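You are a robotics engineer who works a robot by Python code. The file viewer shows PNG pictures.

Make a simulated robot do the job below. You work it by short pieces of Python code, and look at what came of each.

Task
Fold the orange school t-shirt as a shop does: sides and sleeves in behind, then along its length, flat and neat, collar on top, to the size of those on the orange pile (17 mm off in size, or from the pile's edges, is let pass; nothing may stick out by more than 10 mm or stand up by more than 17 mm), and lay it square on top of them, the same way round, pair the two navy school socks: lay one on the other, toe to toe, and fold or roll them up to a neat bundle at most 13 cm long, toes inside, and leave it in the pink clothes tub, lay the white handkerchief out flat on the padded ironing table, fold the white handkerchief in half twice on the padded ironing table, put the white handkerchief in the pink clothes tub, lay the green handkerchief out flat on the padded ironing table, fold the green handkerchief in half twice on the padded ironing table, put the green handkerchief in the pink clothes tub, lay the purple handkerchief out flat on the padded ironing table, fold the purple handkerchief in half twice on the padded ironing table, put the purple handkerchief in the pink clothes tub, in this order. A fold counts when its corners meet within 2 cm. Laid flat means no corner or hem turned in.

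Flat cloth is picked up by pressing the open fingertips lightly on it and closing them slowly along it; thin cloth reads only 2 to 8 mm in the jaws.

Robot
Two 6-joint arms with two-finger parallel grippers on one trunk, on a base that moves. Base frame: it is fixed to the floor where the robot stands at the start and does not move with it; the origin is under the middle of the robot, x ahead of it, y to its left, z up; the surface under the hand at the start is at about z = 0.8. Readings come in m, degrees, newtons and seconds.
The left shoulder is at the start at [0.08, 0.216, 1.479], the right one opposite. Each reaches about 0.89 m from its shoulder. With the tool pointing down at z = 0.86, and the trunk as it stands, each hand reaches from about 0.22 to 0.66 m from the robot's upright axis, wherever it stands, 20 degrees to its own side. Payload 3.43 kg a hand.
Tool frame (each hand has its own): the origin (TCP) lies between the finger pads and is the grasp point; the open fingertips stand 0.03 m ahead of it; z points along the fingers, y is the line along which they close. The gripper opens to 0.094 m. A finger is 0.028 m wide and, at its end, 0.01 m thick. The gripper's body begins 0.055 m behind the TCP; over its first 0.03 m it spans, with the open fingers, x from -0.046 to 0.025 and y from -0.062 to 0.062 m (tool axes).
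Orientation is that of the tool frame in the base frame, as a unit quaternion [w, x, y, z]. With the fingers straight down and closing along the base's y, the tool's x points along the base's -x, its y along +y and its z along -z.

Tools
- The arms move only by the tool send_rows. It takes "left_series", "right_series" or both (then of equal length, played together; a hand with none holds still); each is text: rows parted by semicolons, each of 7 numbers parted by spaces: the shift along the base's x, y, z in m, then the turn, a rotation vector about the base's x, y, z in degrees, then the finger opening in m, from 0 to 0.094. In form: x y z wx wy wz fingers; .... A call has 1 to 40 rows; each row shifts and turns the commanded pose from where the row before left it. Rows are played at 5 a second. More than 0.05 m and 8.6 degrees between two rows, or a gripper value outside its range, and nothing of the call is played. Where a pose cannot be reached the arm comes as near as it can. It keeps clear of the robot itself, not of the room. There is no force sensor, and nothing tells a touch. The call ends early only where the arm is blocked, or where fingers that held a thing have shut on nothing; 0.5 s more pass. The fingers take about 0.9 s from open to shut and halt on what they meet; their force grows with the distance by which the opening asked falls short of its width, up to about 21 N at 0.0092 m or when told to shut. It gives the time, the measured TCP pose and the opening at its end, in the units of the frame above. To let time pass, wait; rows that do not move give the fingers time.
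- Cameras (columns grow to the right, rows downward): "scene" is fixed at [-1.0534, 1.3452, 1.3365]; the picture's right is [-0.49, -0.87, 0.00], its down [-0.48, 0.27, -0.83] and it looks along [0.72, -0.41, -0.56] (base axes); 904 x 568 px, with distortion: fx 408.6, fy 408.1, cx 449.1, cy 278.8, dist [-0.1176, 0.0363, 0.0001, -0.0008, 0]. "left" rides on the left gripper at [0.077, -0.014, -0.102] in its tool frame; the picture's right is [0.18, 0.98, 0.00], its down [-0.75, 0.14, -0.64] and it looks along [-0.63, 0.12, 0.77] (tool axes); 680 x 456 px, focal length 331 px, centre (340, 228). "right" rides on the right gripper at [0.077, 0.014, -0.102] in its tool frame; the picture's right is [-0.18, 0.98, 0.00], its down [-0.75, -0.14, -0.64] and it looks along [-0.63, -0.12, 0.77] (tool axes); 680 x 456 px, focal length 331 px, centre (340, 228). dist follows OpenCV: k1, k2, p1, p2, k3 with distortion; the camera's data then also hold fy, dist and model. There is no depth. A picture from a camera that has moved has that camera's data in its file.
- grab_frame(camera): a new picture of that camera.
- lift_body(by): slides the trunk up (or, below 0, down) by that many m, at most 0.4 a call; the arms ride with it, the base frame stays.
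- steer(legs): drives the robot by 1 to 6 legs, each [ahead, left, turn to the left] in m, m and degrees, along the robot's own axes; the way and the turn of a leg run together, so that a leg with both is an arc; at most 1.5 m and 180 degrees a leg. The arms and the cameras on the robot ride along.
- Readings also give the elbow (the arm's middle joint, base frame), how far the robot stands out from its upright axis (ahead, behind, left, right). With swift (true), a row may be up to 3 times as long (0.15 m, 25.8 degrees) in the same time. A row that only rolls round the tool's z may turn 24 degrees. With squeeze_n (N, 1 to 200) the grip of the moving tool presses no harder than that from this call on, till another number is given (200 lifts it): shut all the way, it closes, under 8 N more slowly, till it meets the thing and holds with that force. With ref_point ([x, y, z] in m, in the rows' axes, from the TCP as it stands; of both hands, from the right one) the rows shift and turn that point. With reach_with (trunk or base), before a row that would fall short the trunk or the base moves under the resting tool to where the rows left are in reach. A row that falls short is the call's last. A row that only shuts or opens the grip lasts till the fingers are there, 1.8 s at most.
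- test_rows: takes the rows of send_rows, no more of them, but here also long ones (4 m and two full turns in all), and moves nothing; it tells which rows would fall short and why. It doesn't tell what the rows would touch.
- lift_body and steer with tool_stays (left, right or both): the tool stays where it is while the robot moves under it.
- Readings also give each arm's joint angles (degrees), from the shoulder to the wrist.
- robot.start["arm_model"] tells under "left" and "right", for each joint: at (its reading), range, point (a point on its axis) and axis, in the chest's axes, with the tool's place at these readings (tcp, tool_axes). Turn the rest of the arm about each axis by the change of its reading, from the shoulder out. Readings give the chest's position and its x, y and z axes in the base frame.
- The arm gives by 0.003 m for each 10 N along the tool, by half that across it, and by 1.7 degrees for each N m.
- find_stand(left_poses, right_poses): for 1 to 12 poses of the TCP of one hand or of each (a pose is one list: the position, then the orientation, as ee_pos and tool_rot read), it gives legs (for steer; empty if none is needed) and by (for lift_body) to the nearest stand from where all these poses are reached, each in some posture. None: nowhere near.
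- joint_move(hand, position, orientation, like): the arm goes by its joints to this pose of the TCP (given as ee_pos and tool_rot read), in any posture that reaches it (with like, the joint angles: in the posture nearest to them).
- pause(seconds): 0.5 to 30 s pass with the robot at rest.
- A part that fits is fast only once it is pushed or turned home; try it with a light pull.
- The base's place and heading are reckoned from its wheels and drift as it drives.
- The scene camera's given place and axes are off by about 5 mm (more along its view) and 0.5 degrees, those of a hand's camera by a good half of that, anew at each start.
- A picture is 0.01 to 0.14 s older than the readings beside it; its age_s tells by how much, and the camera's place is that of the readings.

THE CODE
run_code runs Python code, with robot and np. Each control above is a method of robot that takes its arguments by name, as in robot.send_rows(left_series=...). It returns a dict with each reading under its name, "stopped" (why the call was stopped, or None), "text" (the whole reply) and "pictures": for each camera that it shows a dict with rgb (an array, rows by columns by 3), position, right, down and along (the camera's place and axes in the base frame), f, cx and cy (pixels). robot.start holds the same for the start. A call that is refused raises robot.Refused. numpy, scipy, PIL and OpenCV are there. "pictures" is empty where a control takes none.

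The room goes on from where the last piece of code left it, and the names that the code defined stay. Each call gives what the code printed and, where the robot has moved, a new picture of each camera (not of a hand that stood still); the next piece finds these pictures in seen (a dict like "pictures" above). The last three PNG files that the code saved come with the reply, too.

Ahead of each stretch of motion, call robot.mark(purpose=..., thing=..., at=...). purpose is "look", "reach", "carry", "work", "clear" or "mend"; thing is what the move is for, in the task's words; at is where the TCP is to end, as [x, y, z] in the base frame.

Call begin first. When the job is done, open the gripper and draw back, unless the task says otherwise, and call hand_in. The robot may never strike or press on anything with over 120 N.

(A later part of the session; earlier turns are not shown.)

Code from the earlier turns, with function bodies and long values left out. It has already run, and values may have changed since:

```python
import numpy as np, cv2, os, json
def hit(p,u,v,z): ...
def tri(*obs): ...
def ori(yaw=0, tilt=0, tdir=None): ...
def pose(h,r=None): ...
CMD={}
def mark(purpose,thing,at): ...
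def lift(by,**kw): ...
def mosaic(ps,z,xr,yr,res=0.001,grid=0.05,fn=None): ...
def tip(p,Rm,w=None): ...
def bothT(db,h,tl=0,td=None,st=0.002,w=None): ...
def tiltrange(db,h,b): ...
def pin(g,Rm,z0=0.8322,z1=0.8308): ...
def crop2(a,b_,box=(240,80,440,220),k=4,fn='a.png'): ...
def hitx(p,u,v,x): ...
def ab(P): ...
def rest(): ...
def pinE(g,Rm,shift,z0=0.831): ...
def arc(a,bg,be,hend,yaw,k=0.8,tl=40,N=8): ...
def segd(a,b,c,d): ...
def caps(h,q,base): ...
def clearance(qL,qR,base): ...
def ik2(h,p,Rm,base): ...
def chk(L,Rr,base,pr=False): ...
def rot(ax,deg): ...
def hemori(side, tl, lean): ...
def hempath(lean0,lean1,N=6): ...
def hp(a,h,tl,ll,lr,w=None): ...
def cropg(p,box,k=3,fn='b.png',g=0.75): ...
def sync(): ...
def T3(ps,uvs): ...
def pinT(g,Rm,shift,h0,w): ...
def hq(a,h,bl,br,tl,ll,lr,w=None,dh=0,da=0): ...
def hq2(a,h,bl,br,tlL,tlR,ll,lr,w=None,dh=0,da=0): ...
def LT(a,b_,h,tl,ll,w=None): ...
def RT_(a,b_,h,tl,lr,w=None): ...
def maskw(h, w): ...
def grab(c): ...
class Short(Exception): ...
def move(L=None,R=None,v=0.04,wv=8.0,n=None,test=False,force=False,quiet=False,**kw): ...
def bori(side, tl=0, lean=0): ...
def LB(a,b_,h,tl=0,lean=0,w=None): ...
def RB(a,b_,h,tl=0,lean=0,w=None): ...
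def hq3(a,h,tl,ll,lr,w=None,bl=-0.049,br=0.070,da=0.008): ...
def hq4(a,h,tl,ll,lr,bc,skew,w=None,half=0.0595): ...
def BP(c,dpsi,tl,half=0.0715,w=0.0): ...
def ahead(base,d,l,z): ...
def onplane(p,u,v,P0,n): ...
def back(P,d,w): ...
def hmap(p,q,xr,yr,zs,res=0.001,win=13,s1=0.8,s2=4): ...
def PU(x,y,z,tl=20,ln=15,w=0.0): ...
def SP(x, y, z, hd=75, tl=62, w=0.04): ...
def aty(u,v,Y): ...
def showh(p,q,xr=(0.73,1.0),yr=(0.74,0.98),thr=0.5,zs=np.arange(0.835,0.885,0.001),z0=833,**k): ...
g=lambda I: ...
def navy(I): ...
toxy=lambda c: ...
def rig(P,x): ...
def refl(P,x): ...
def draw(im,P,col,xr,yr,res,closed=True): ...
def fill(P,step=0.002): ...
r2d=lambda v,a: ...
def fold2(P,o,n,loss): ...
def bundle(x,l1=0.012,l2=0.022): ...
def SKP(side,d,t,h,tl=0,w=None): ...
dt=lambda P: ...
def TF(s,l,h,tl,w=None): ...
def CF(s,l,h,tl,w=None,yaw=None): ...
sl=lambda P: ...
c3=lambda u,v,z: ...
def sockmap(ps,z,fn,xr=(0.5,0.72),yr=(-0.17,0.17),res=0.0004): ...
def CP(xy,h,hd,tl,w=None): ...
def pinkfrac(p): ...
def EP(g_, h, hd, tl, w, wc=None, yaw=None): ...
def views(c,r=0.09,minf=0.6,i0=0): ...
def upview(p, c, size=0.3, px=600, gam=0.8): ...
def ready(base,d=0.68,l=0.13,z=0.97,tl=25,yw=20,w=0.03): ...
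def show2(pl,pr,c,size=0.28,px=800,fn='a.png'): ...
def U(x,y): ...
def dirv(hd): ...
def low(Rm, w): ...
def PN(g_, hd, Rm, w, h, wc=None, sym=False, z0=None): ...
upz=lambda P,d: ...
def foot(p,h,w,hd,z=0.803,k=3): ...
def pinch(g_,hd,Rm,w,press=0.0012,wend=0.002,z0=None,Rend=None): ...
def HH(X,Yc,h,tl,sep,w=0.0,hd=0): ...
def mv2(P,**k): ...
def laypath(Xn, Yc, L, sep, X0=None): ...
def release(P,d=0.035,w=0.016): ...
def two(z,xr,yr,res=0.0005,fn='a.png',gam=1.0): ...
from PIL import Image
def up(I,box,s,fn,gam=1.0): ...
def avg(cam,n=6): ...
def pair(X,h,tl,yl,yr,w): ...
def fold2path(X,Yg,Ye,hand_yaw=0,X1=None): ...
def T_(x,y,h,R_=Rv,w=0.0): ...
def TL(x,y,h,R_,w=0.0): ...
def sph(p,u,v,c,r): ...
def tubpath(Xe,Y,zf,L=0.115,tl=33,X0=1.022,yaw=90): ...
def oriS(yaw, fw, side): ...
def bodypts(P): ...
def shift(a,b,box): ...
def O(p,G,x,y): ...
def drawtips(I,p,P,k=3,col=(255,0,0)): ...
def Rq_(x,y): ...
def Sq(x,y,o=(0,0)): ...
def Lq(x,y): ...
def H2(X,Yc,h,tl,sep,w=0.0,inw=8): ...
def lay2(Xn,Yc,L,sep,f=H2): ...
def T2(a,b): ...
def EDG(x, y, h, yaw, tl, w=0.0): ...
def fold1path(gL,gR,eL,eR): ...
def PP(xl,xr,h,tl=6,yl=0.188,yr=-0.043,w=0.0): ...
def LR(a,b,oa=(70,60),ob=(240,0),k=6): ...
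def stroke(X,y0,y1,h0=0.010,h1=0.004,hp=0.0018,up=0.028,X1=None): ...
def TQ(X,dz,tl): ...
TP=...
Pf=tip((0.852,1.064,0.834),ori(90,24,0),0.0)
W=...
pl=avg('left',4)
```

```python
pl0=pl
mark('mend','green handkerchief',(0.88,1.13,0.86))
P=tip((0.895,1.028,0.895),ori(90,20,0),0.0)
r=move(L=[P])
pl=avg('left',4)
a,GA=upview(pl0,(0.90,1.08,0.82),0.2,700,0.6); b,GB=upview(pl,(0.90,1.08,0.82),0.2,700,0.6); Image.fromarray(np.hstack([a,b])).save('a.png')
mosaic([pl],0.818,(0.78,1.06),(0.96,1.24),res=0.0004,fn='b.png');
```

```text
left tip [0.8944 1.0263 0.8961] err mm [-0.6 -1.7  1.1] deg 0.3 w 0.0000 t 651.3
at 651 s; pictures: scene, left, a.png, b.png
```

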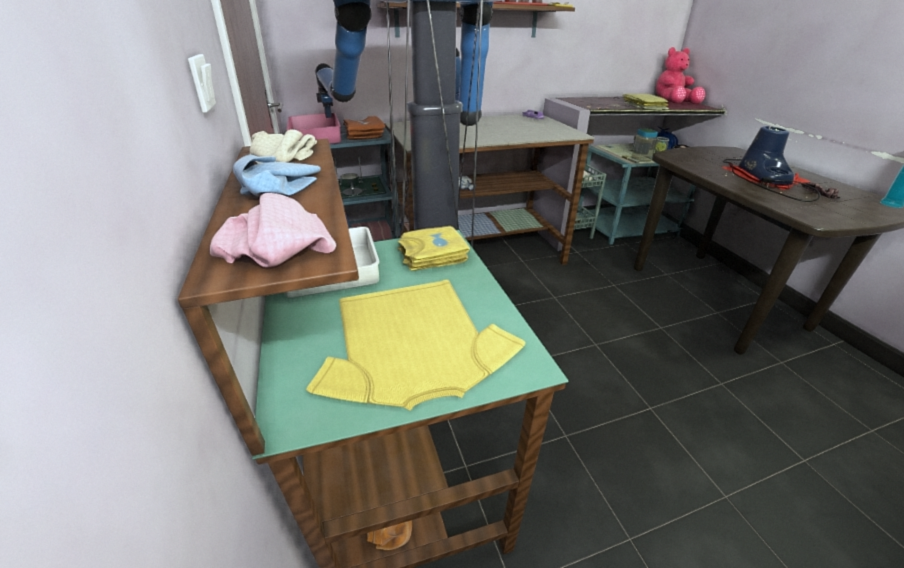

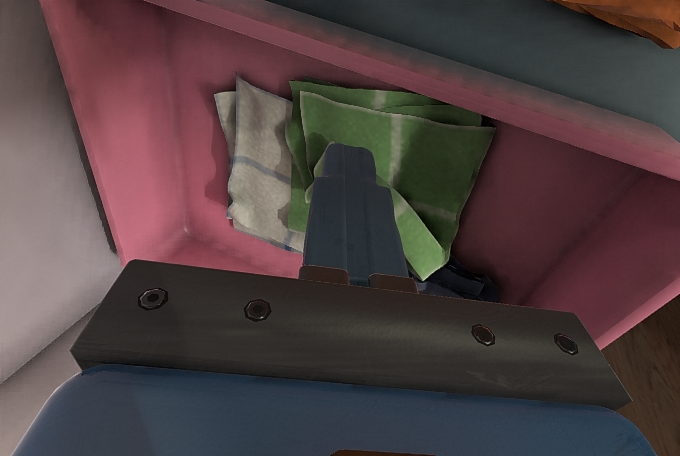

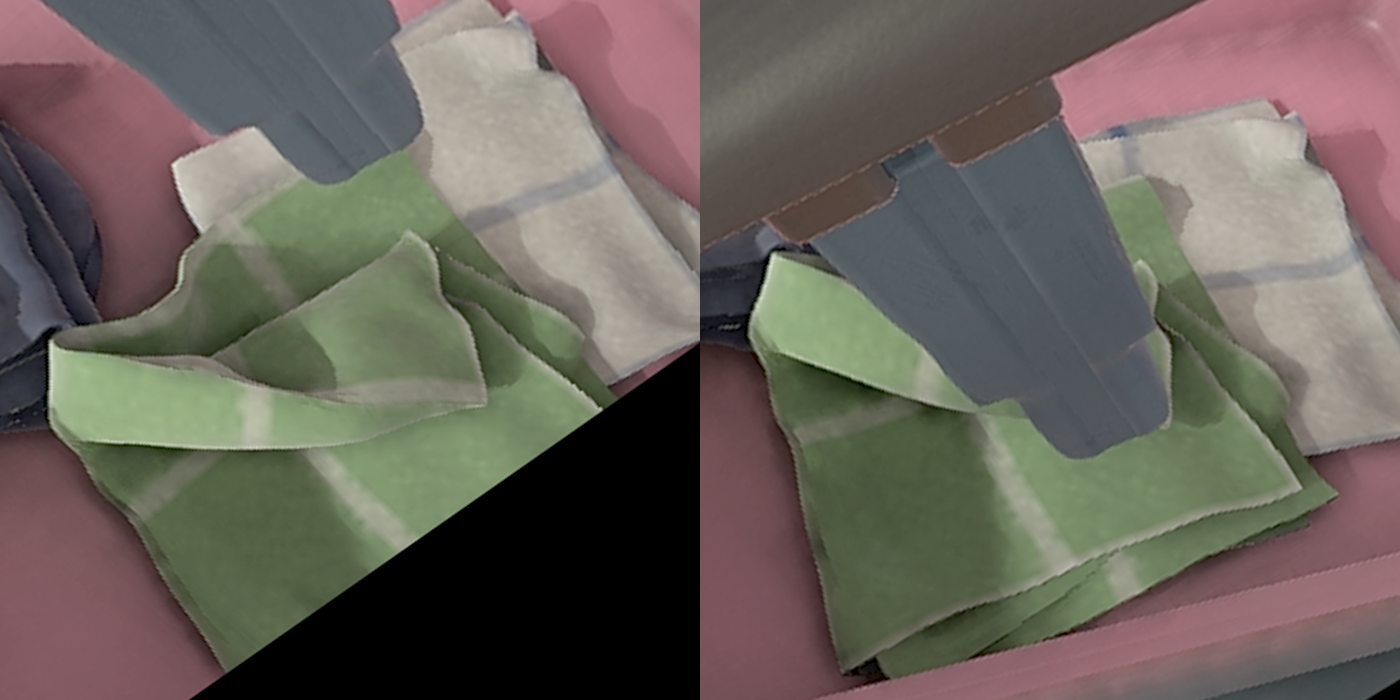

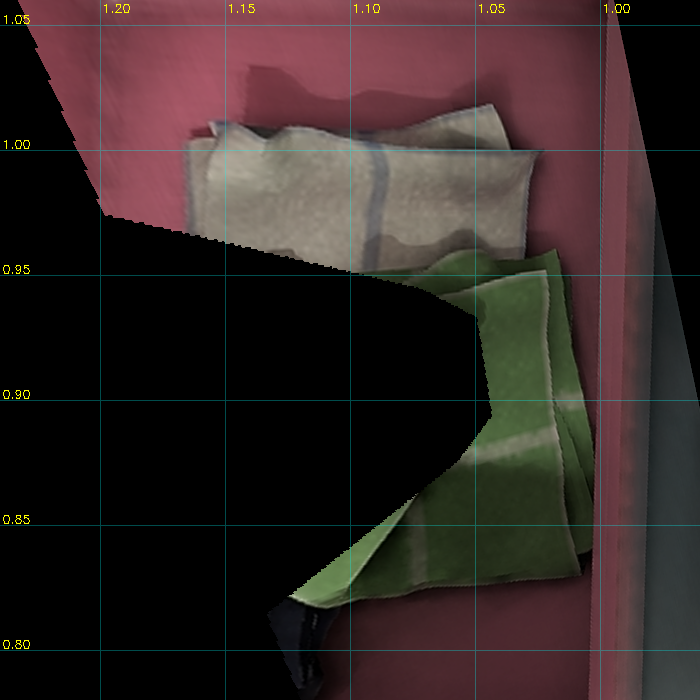

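```python
def T2(a,b): 
    X,e=tri(O(pl0,GA,*a),O(pl,GB,b[0]-700,b[1])); return X.round(4),e
for nm,a,b in [('tip',(485,403),(1170,425)),('band stripe',(255,447),(917,393)),('dbl',(50,342),(770,255)),('crease end',(410,232),(1140,262)),('fold stripe',(135,510),(797,437)),('white stripe end',(607,175),(1358,262)),('white far',(515,12),(1297,115))]:
    print(nm,T2(a,b))
print(tri((pl0,276.5,0.5),(pl,237,74)),tri((pl0,256,18.5),(pl,214,92.5)))
```

```text
tip (array([0.9233, 1.0459, 0.8237]), [array([-0.7, -0. ]), array([0.6, 0.1])])
band stripe (array([0.8616, 1.064 , 0.8391]), [array([ 0.9, -0. ]), array([-0.8, -0.1])])
dbl (array([0.8304, 1.1151, 0.8436]), [array([-0.,  0.]), array([0.1, 0. ])])
crease end (array([0.9341, 1.1011, 0.8234]), [array([-0.1, -0. ]), array([0.1, 0. ])])
fold stripe (array([0.8269, 1.0714, 0.819 ]), [array([-0.3,  0. ]), array([0.3, 0.1])])
white stripe end (array([1.0013, 1.0886, 0.8159]), [array([-1.4, -0.3]), array([1.4, 0.4])])
white far (array([1.0112, 1.1543, 0.8177]), [array([-0.2, -0. ]), array([0.2, 0.1])])
(array([1.014 , 1.0331, 0.7938]), [array([-1. , -0.2]), array([1. , 0.3])]) (array([1.0186, 1.0427, 0.8169]), [array([-0.3, -0.1]), array([0.2, 0.1])])
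at 651 s; pictures: none, as the robot has not moved
```

```python
def Z(x,y,z,tl=18,yaw=90,w=0.0,td=0):
    R_=ori(yaw,tl,td); return tip((x,y,z+low(R_,w)),R_,w)
W=[Z(0.887,1.031,0.840),Z(0.887,1.033,0.822),Z(0.887,1.046,0.824),Z(0.888,1.056,0.831),Z(0.890,1.066,0.841),Z(0.893,1.082,0.847),Z(0.897,1.103,0.844),Z(0.903,1.120,0.832),Z(0.905,1.124,0.822),Z(0.905,1.12,0.85),tip((0.90,1.065,0.925),ori(85,22,0),0.0)]
print(chk(W,[CMD['right']]*len(W),(0.1802,0.7298,-0.7,1.35)))
r=move(L=W,v=0.025,n=[2,2,1,1,1,1,1,1,2,1,3])
pl=avg('left',4); cropg(pl,(200,0,540,270),3.3,'a.png',0.6)
mosaic([pl],0.818,(0.78,1.06),(0.96,1.24),res=0.0004,fn='b.png');
```

```text
[(0, 0, 327), (0, 0, 327), (0, 0, 327), (0, 0, 327), (0, 0, 327), (0, 0, 327), (0, 0, 327), (0, 0, 327), (0, 0, 327), (0, 0, 327), (0, 0, 327)]
left tip [0.9001 1.0629 0.9261] err mm [ 0.  -2.1  1.1] deg 0.3 w 0.0000 t 655.7
at 656 s; pictures: scene, left, a.png, b.png
```

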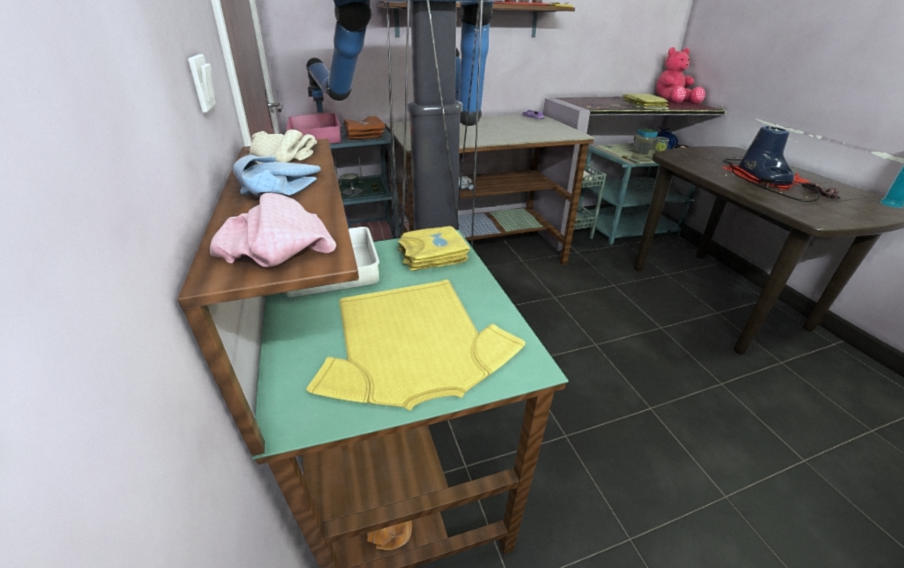

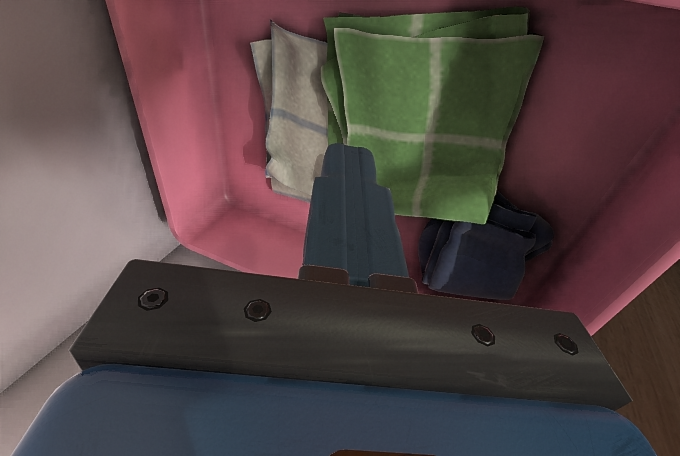

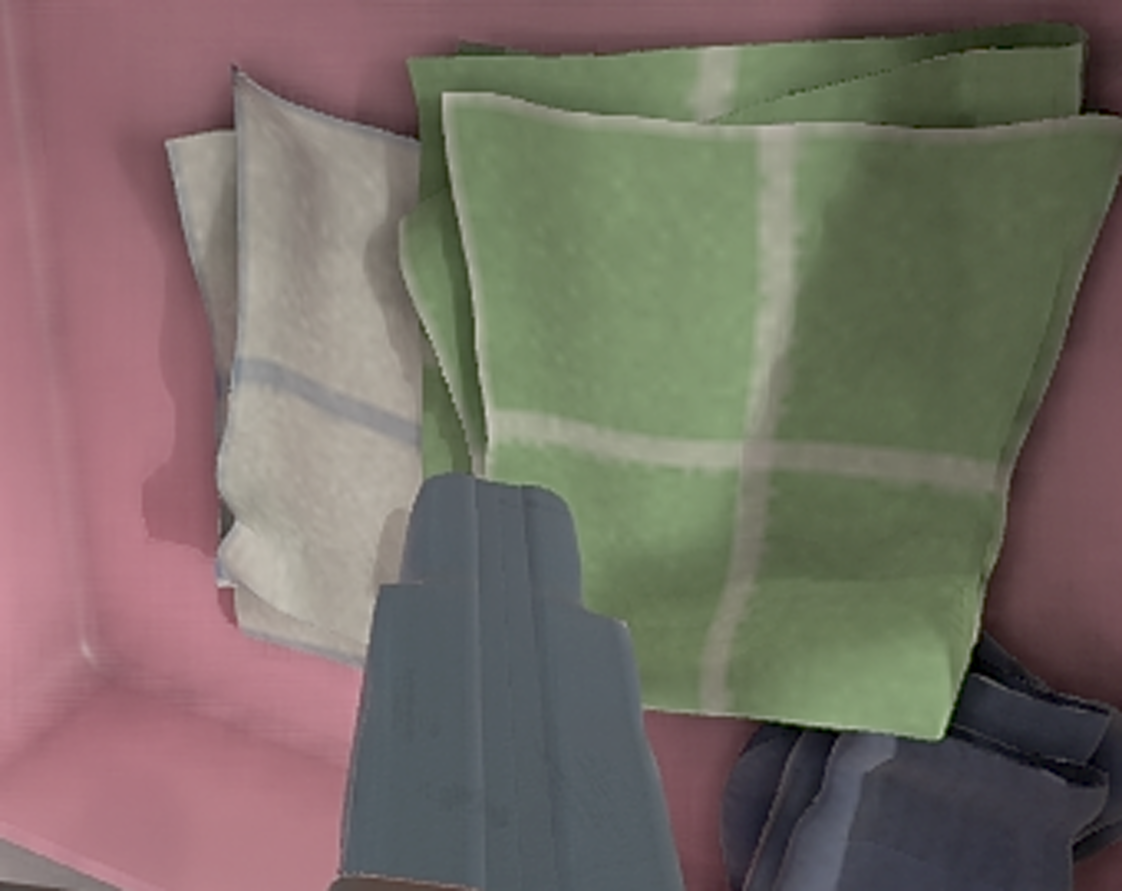

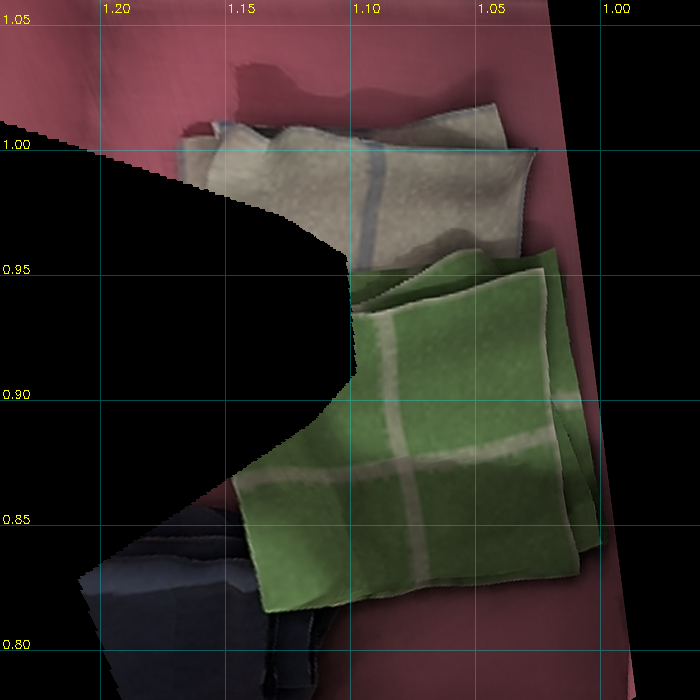

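```python
pl=avg('left',10)
cropg(pl,(235,0,385,150),7,'a.png',0.55)
cropg(pl0,(235,0,385,150),7,'b.png',0.55)
c=lambda x,y:(200+x/3.3,y/3.3)
print(tri((pl0,*c(421,112)),(pl,*c(401,222))))
print(tri((pl0,*c(187,62)),(pl,*c(167,142))))
```

```text
(array([0.9599, 1.0484, 0.8179]), [array([-0.1, -0. ]), array([0.2, 0.1])])
(array([1.0181, 1.0428, 0.8171]), [array([-0.5, -0.1]), array([0.5, 0.2])])
at 656 s; pictures: a.png, b.png
```

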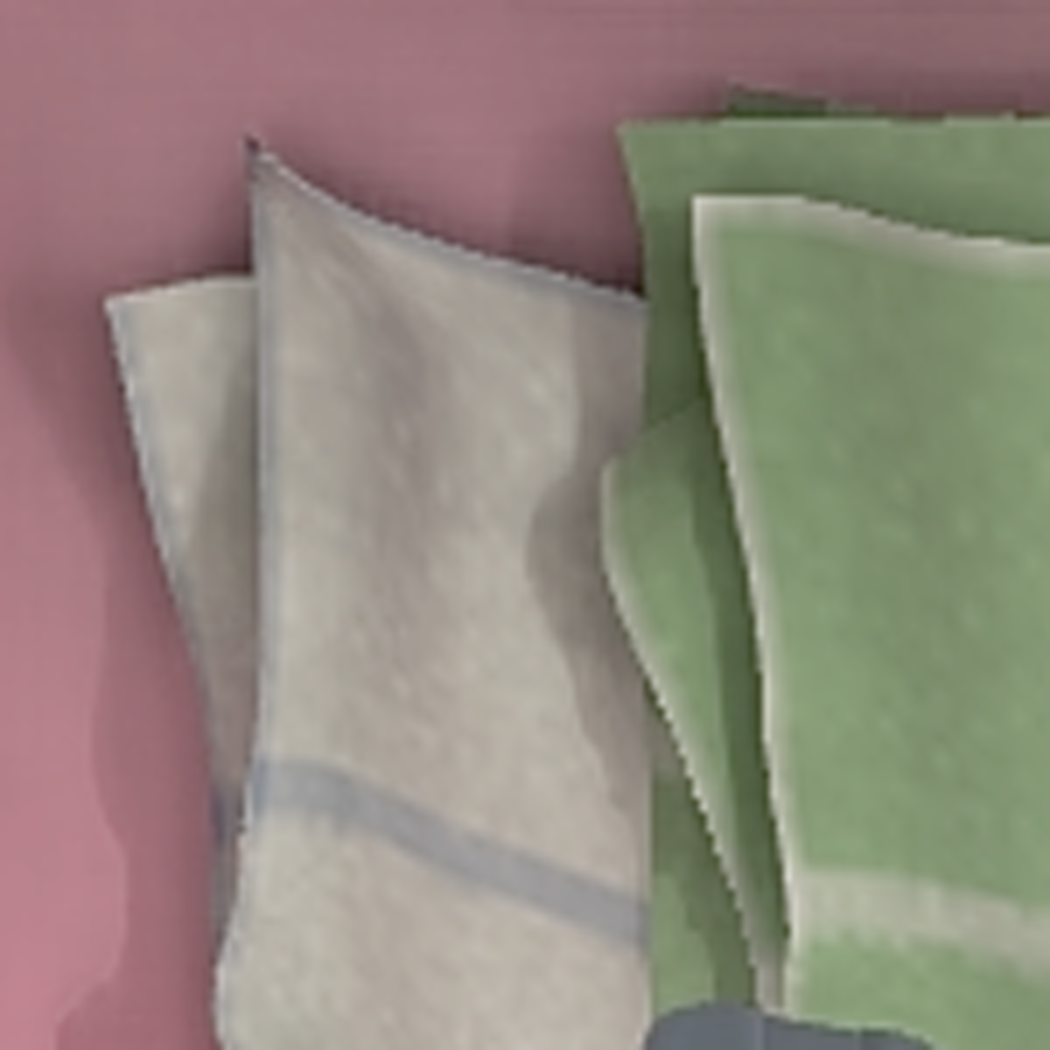

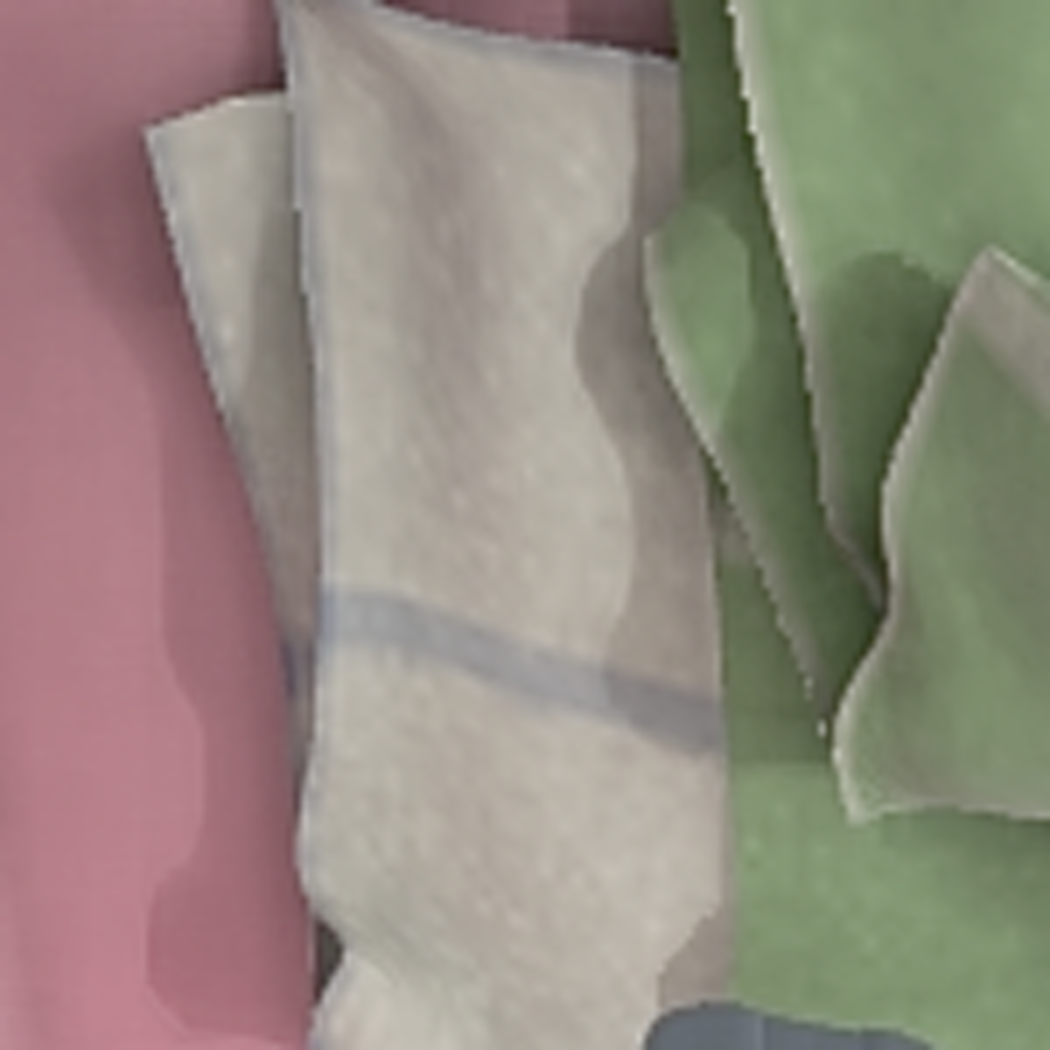

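```python
Wg=[Z(0.962,1.064,0.84,30),Z(0.960,1.064,0.8113,30),Z(0.963,1.043,0.8113,30),Z(0.964,1.043,0.835,30)]
Ww=[Z(1.014,1.054,0.835,42),Z(1.016,1.054,0.8085,42),Z(1.009,1.044,0.8085,42),Z(1.008,1.044,0.835,42)]
print(chk(Wg+Ww,[CMD['right']]*8,(0.1802,0.7298,-0.7,1.35),True))
for P in Wg+Ww: b=bodypts(P); print(b[:,0].min().round(3),b[:,1].min().round(3),b[:,2].min().round(3))
```

```text
[ 12.  45.   0.  38.   7. -54.  76.] [   0.    1.    0.  136.    6. -107.  -18.] (0, 0, 327)
[ 12.  48.   0.  26.   8. -46.  74.] [   0.    1.    0.  136.    6. -107.  -18.] (0, 0, 327)
[ 10.  48.   0.  28.   7. -46.  77.] [   0.    1.    0.  136.    6. -107.  -18.] (0, 0, 327)
[ 10.  45.   0.  38.   6. -53.  78.] [   0.    1.    0.  136.    6. -107.  -18.] (0, 0, 327)
[ 11.  55.   0.  12.  15. -26.  68.] [   0.    1.    0.  136.    6. -107.  -18.] (7, 0, 327)
[ 11.  53.   0.  12.  16. -22.  68.] [   0.    1.    0.  136.    6. -107.  -18.] (21, 0, 327)
[ 10.  53.   0.  12.  15. -23.  69.] [   0.    1.    0.  136.    6. -107.  -18.] (14, 0, 327)
[ 10.  55.   0.  12.  15. -26.  70.] [   0.    1.    0.  136.    6. -107.  -18.] (1, 0, 327)
[(0, 0, 327), (0, 0, 327), (0, 0, 327), (0, 0, 327), (7, 0, 327), (21, 0, 327), (14, 0, 327), (1, 0, 327)]
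0.851 1.039 0.886
0.849 1.039 0.857
0.852 1.018 0.857
0.853 1.018 0.881
0.891 1.029 0.861
0.893 1.029 0.835
0.886 1.019 0.835
0.885 1.019 0.861
at 656 s; pictures: none, as the robot has not moved
```

```python
r=move(L=Wg+[tip((0.945,1.06,0.93),ori(88,28,0),0.0)],v=0.03,n=[3,3,4,2,3])
pl=avg('left',6); cropg(pl,(240,0,520,200),4,'a.png',0.55)
mosaic([pl],0.818,(0.78,1.06),(0.96,1.24),res=0.0004,fn='b.png');
```

```text
left tip [0.9443 1.057  0.9312] err mm [-0.8 -3.1  1.1] deg 0.3 w 0.0000 t 659.6
at 660 s; pictures: scene, left, a.png, b.png
```

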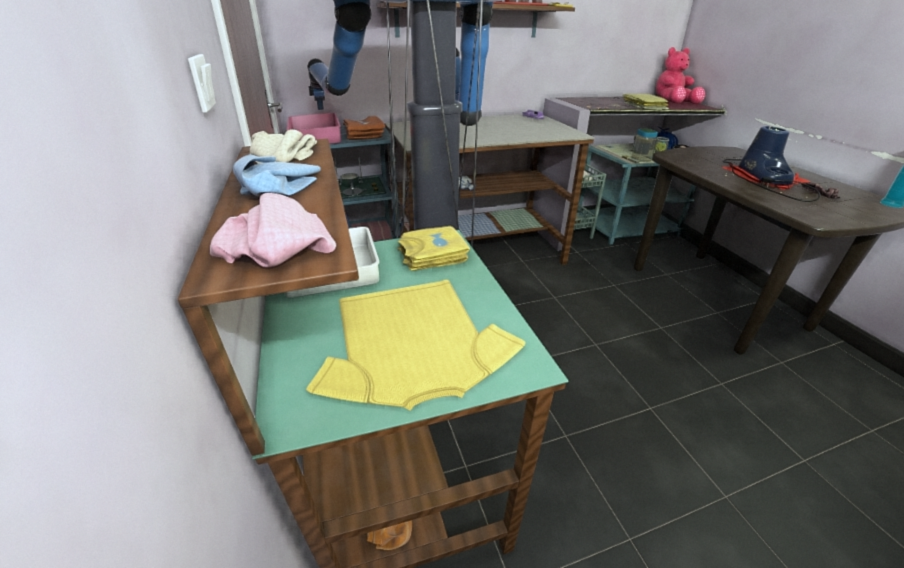

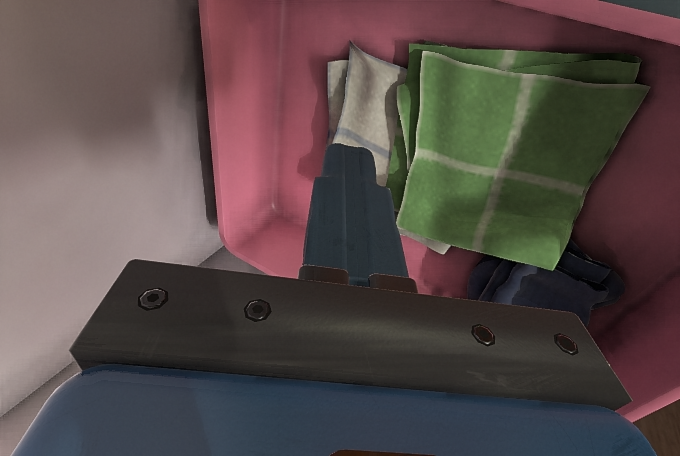

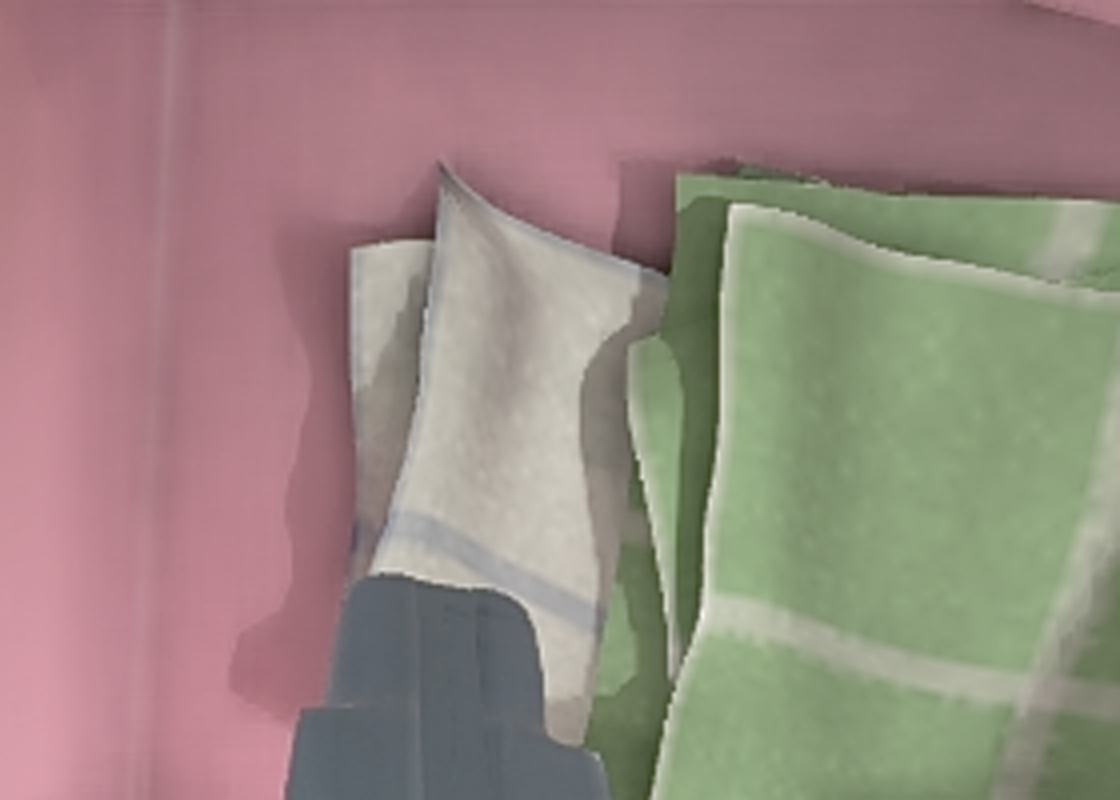

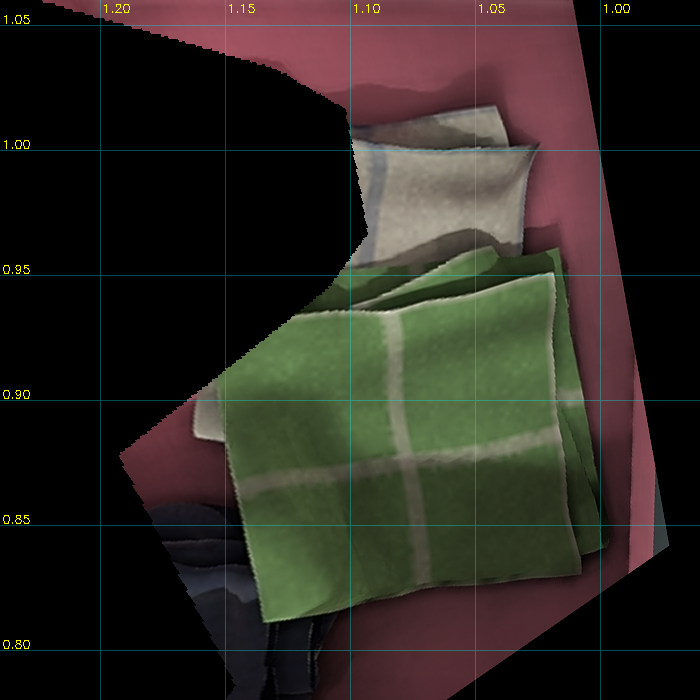

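```python
def SPR(P1,hd,w,z,tl=25):
    # near corner of the +y finger at P1; other finger w+0.01 away toward hd-90
    R_=ori(hd,tl,hd); c=np.r_[P1,z]-dirv(hd+90)*(w/2+0.005); return tip(c-0.012*R_[:,0],R_,w)
P1=np.array([0.925,1.137]); hd=17
for w in (0.074,0.094): print(P1-dirv(hd+90)[:2]*(w+0.01))
Ws=[SPR(P1,hd,0.074,0.835),SPR(P1,hd,0.074,0.8088),SPR(P1,hd,0.094,0.8088),SPR(P1,hd,0.094,0.84)]
Ww=[Z(1.014,1.054,0.835,36),Z(1.016,1.054,0.8075,36),Z(1.009,1.044,0.8075,36),Z(1.008,1.044,0.835,36)]
for cz in (1.29,1.27): print(chk(Ws+Ww,[upz(CMD['right'],cz-1.35)]*8,(0.1802,0.7298,-0.7,cz),True))
for P in Ws+Ww: b=bodypts(P); print(b[:,0].min().round(3),b[:,1].min().round(3),b[:,1].max().round(3),b[:,2].min().round(3),(P[0]+P[1]@[0.077,-0.014,-0.102]).round(3))
```

```text
[0.9496 1.0567]
[0.9554 1.0375]
[ 13.  45.   0.  50.  -2. -70.   5.] [   0.    1.    0.  136.    6. -107.  -18.] (0, 0, 327)
[ 13.  46.   0.  44.  -2. -65.   5.] [   0.    1.    0.  136.    6. -107.  -18.] (0, 0, 327)
[ 12.  46.   0.  43.  -3. -65.   6.] [   0.    1.    0.  136.    6. -107.  -18.] (0, 0, 327)
[ 12.  46.   0.  50.  -3. -71.   6.] [   0.    1.    0.  136.    6. -107.  -18.] (0, 0, 327)
[ 11.  53.   0.  31.   8. -48.  76.] [   0.    1.    0.  136.    6. -107.  -18.] (0, 0, 327)
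[ 11.  59.   0.  12.  10. -36.  74.] [   0.    1.    0.  136.    6. -107.  -18.] (4, 0, 327)
[ 10.  54.   0.  24.   8. -42.  76.] [   0.    1.    0.  136.    6. -107.  -18.] (0, 0, 327)
[ 10.  50.   0.  37.   7. -51.  78.] [   0.    1.    0.  136.    6. -107.  -18.] (0, 0, 327)
[(0, 0, 327), (0, 0, 327), (0, 0, 327), (0, 0, 327), (0, 0, 327), (4, 0, 327), (0, 0, 327), (0, 0, 327)]
[ 13.  45.   0.  53.  -2. -74.   5.] [   0.    1.    0.  136.    6. -107.  -18.] (0, 0, 327)
[ 13.  45.   0.  48.  -2. -69.   5.] [   0.    1.    0.  136.    6. -107.  -18.] (0, 0, 327)
[ 12.  46.   0.  48.  -3. -69.   6.] [   0.    1.    0.  136.    6. -107.  -18.] (0, 0, 327)
[ 12.  46.   0.  54.  -3. -74.   6.] [   0.    1.    0.  136.    6. -107.  -18.] (0, 0, 327)
[ 11.  51.   0.  37.   7. -53.  77.] [   0.    1.    0.  136.    6. -107.  -18.] (0, 0, 327)
[ 11.  55.   0.  24.   8. -44.  76.] [   0.    1.    0.  136.    6. -107.  -18.] (0, 0, 327)
[ 10.  51.   0.  34.   7. -49.  78.] [   0.    1.    0.  136.    6. -107.  -18.] (0, 0, 327)
[ 10.  49.   0.  42.   7. -56.  79.] [   0.    1.    0.  136.    6. -107.  -18.] (0, 0, 327)
[(0, 0, 327), (0, 0, 327), (0, 0, 327), (0, 0, 327), (0, 0, 327), (0, 0, 327), (0, 0, 327), (0, 0, 327)]
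0.861 1.02 1.161 0.907 [0.832 1.05  0.927]
0.861 1.02 1.161 0.88 [0.832 1.05  0.901]
0.864 1.01 1.151 0.88 [0.835 1.04  0.901]
0.864 1.01 1.151 0.912 [0.835 1.04  0.932]
0.896 1.029 1.1 0.871 [0.948 0.977 0.954]
0.898 1.029 1.1 0.844 [0.95  0.977 0.927]
0.891 1.019 1.09 0.844 [0.943 0.967 0.927]
0.89 1.019 1.09 0.871 [0.942 0.967 0.954]
at 660 s; pictures: none, as the robot has not moved
```

```python
r=move(L=[upz(Ws[0],0.095)])
r=lift(-0.08)
pl=avg('left',3); mosaic([pl],0.818,(0.78,1.06),(0.96,1.24),res=0.0004,fn='b.png')
Image.fromarray(drawtips(g(pl['rgb']),pl,Ws[1])).save('a.png') if False else None
p,Rm,w=pose('left'); print(p+0.03*Rm[:,2],w)
```

```text
left tip [0.9478 1.0973 0.9363] err mm [ 0.2 -2.8  1.2] deg 0.3 w 0.0742 t 662.0
left [0.9354 1.0934 0.8847] z-axis [ 0.406  0.124 -0.906] yaw 16.9 w 0.0742 q [12.6, 45.7, 0.0, 55.7, -2.2, -76.5, 4.9]
right [0.6439 0.5227 0.9363] z-axis [ 0.494  0.084 -0.865] yaw 18.4 w 0.0301 q [0.5, 0.6, 0.0, 136.1, 5.7, -107.0, -17.8]
base [ 0.1795  0.7273 -0.7     1.2702] t 663.5 stopped None
[0.9476 1.0971 0.8575] 0.0742
at 664 s; pictures: scene, right, left, b.png
```

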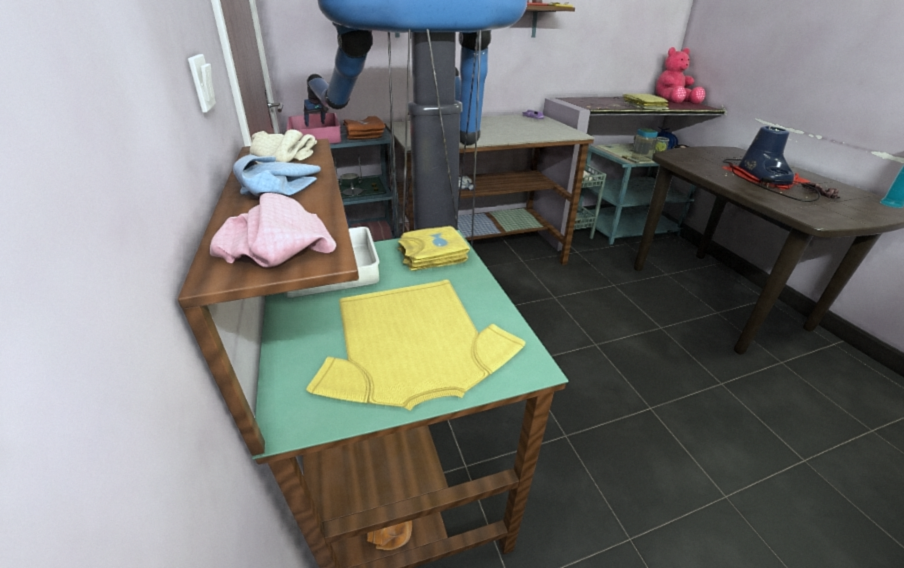

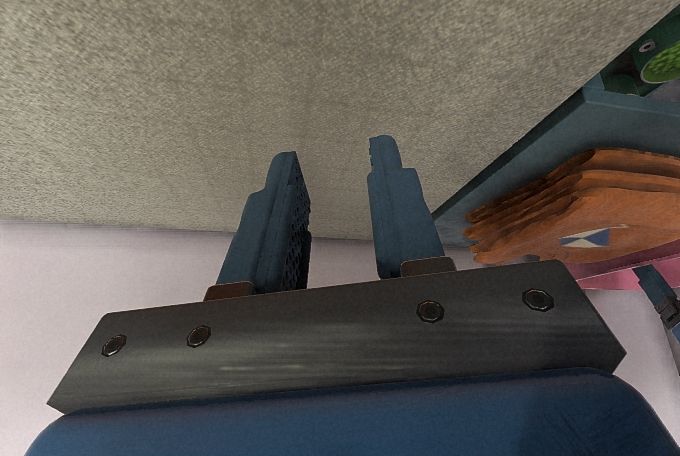

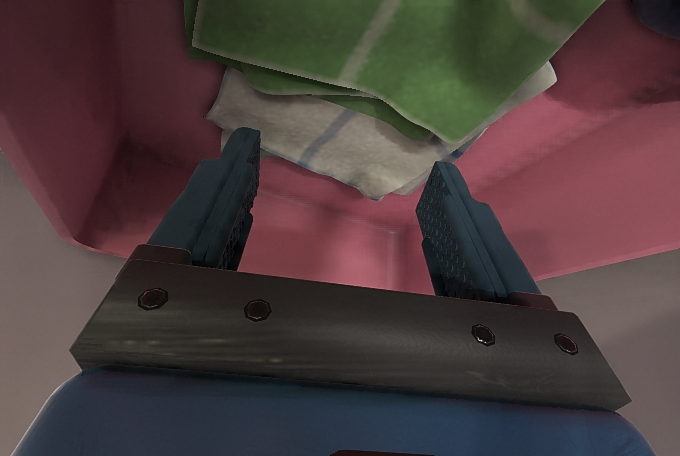

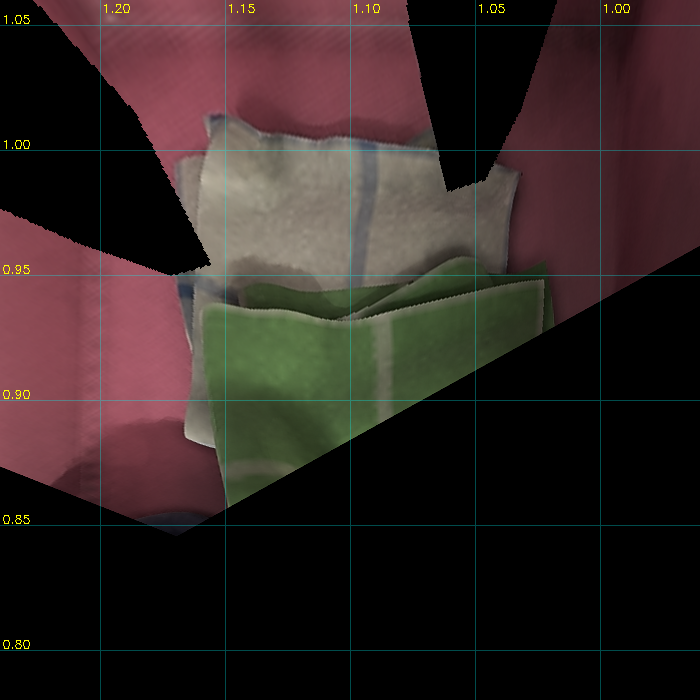

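```python
P1=np.array([0.922,1.144])
Ws=[SPR(P1,hd,0.074,0.825),SPR(P1,hd,0.074,0.8085),SPR(P1,hd,0.094,0.8085),SPR(P1,hd,0.094,0.8085),SPR(P1,hd,0.094,0.84)]
Pv=tip((0.955,1.07,0.905),ori(60,28,0),0.02)
r=move(L=Ws+[upz(Ws[-1],0.04),Pv],n=[2,2,5,1,2,1,3])
pl=avg('left',6); cropg(pl,(180,0,520,200),3.3,'a.png',0.55)
mosaic([pl],0.818,(0.78,1.06),(0.96,1.24),res=0.0004,fn='b.png');
```

```text
left tip [0.9553 1.0695 0.9044] err mm [ 0.4 -0.5 -0.6] deg 0.2 w 0.0195 t 667.8
at 668 s; pictures: scene, left, a.png, b.png
```

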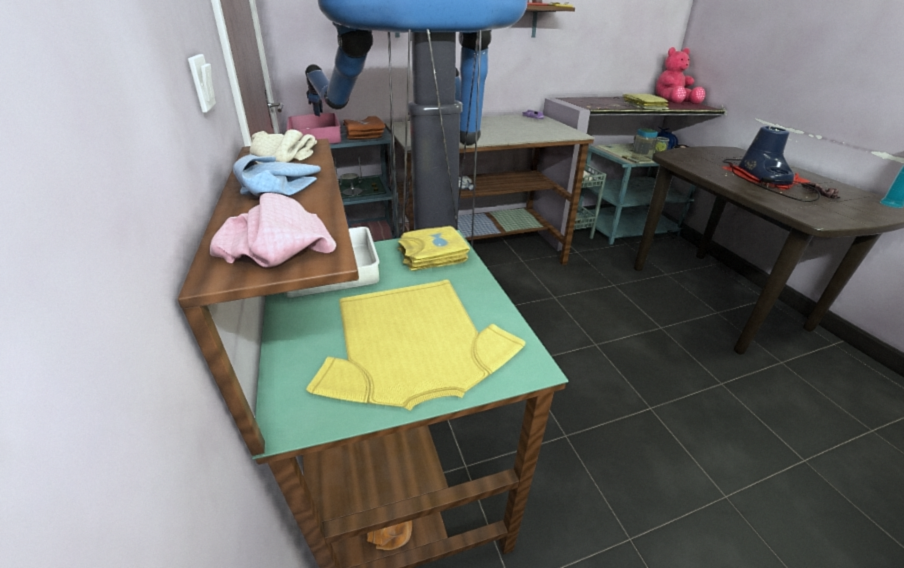

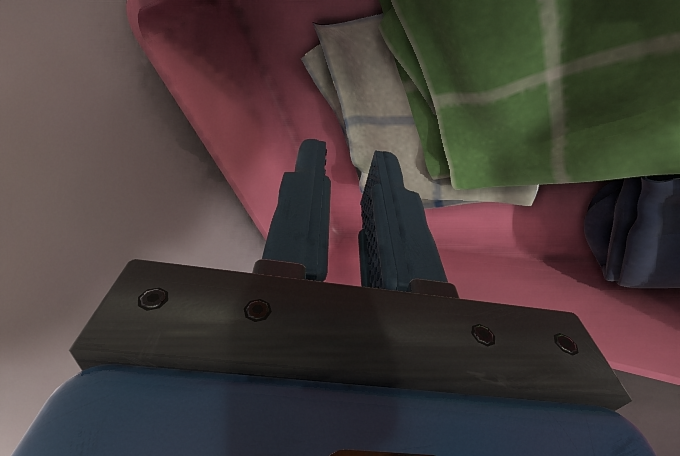

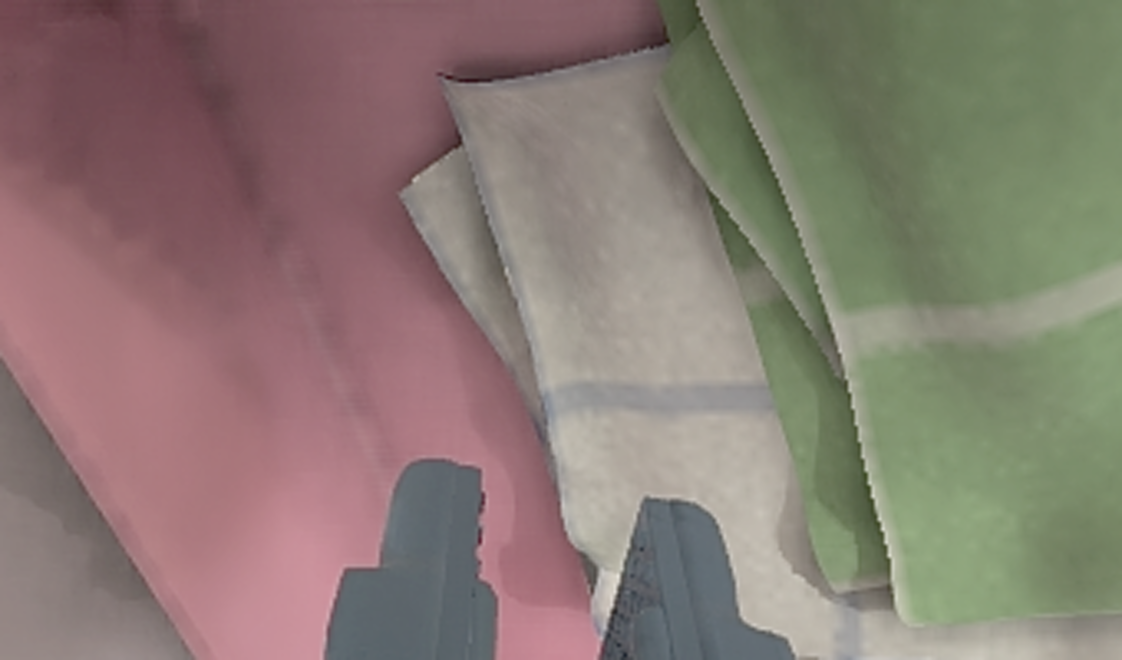

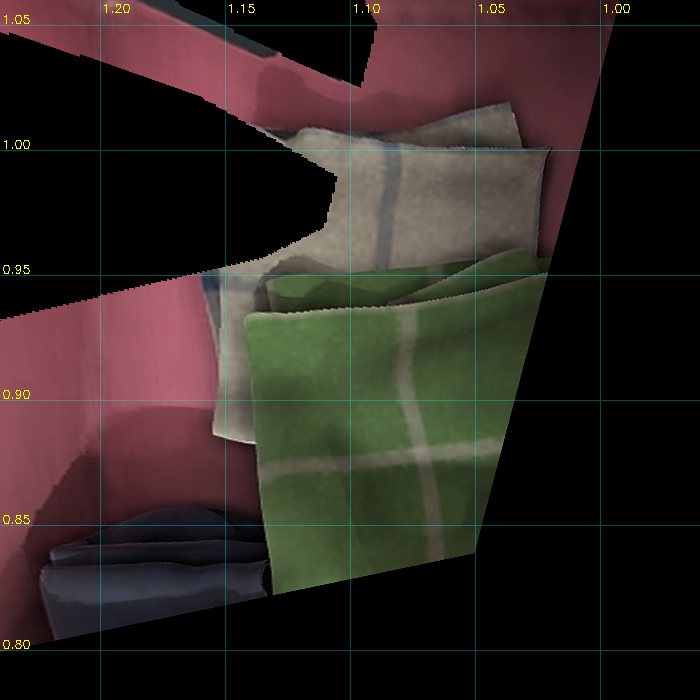

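```python
r=move(L=[tip((0.975,1.04,0.895),ori(90,32,0),0.0)])
pl=avg('left',8); cropg(pl,(280,20,560,200),4,'a.png',0.55)
mosaic([pl],0.816,(0.90,1.04),(0.97,1.11),res=0.0002,grid=0.01,fn='b.png');
```

```text
left tip [0.9751 1.0392 0.8941] err mm [ 0.1 -0.8 -0.8] deg 0.1 w 0.0000 t 669.1
at 669 s; pictures: scene, left, a.png, b.png
```

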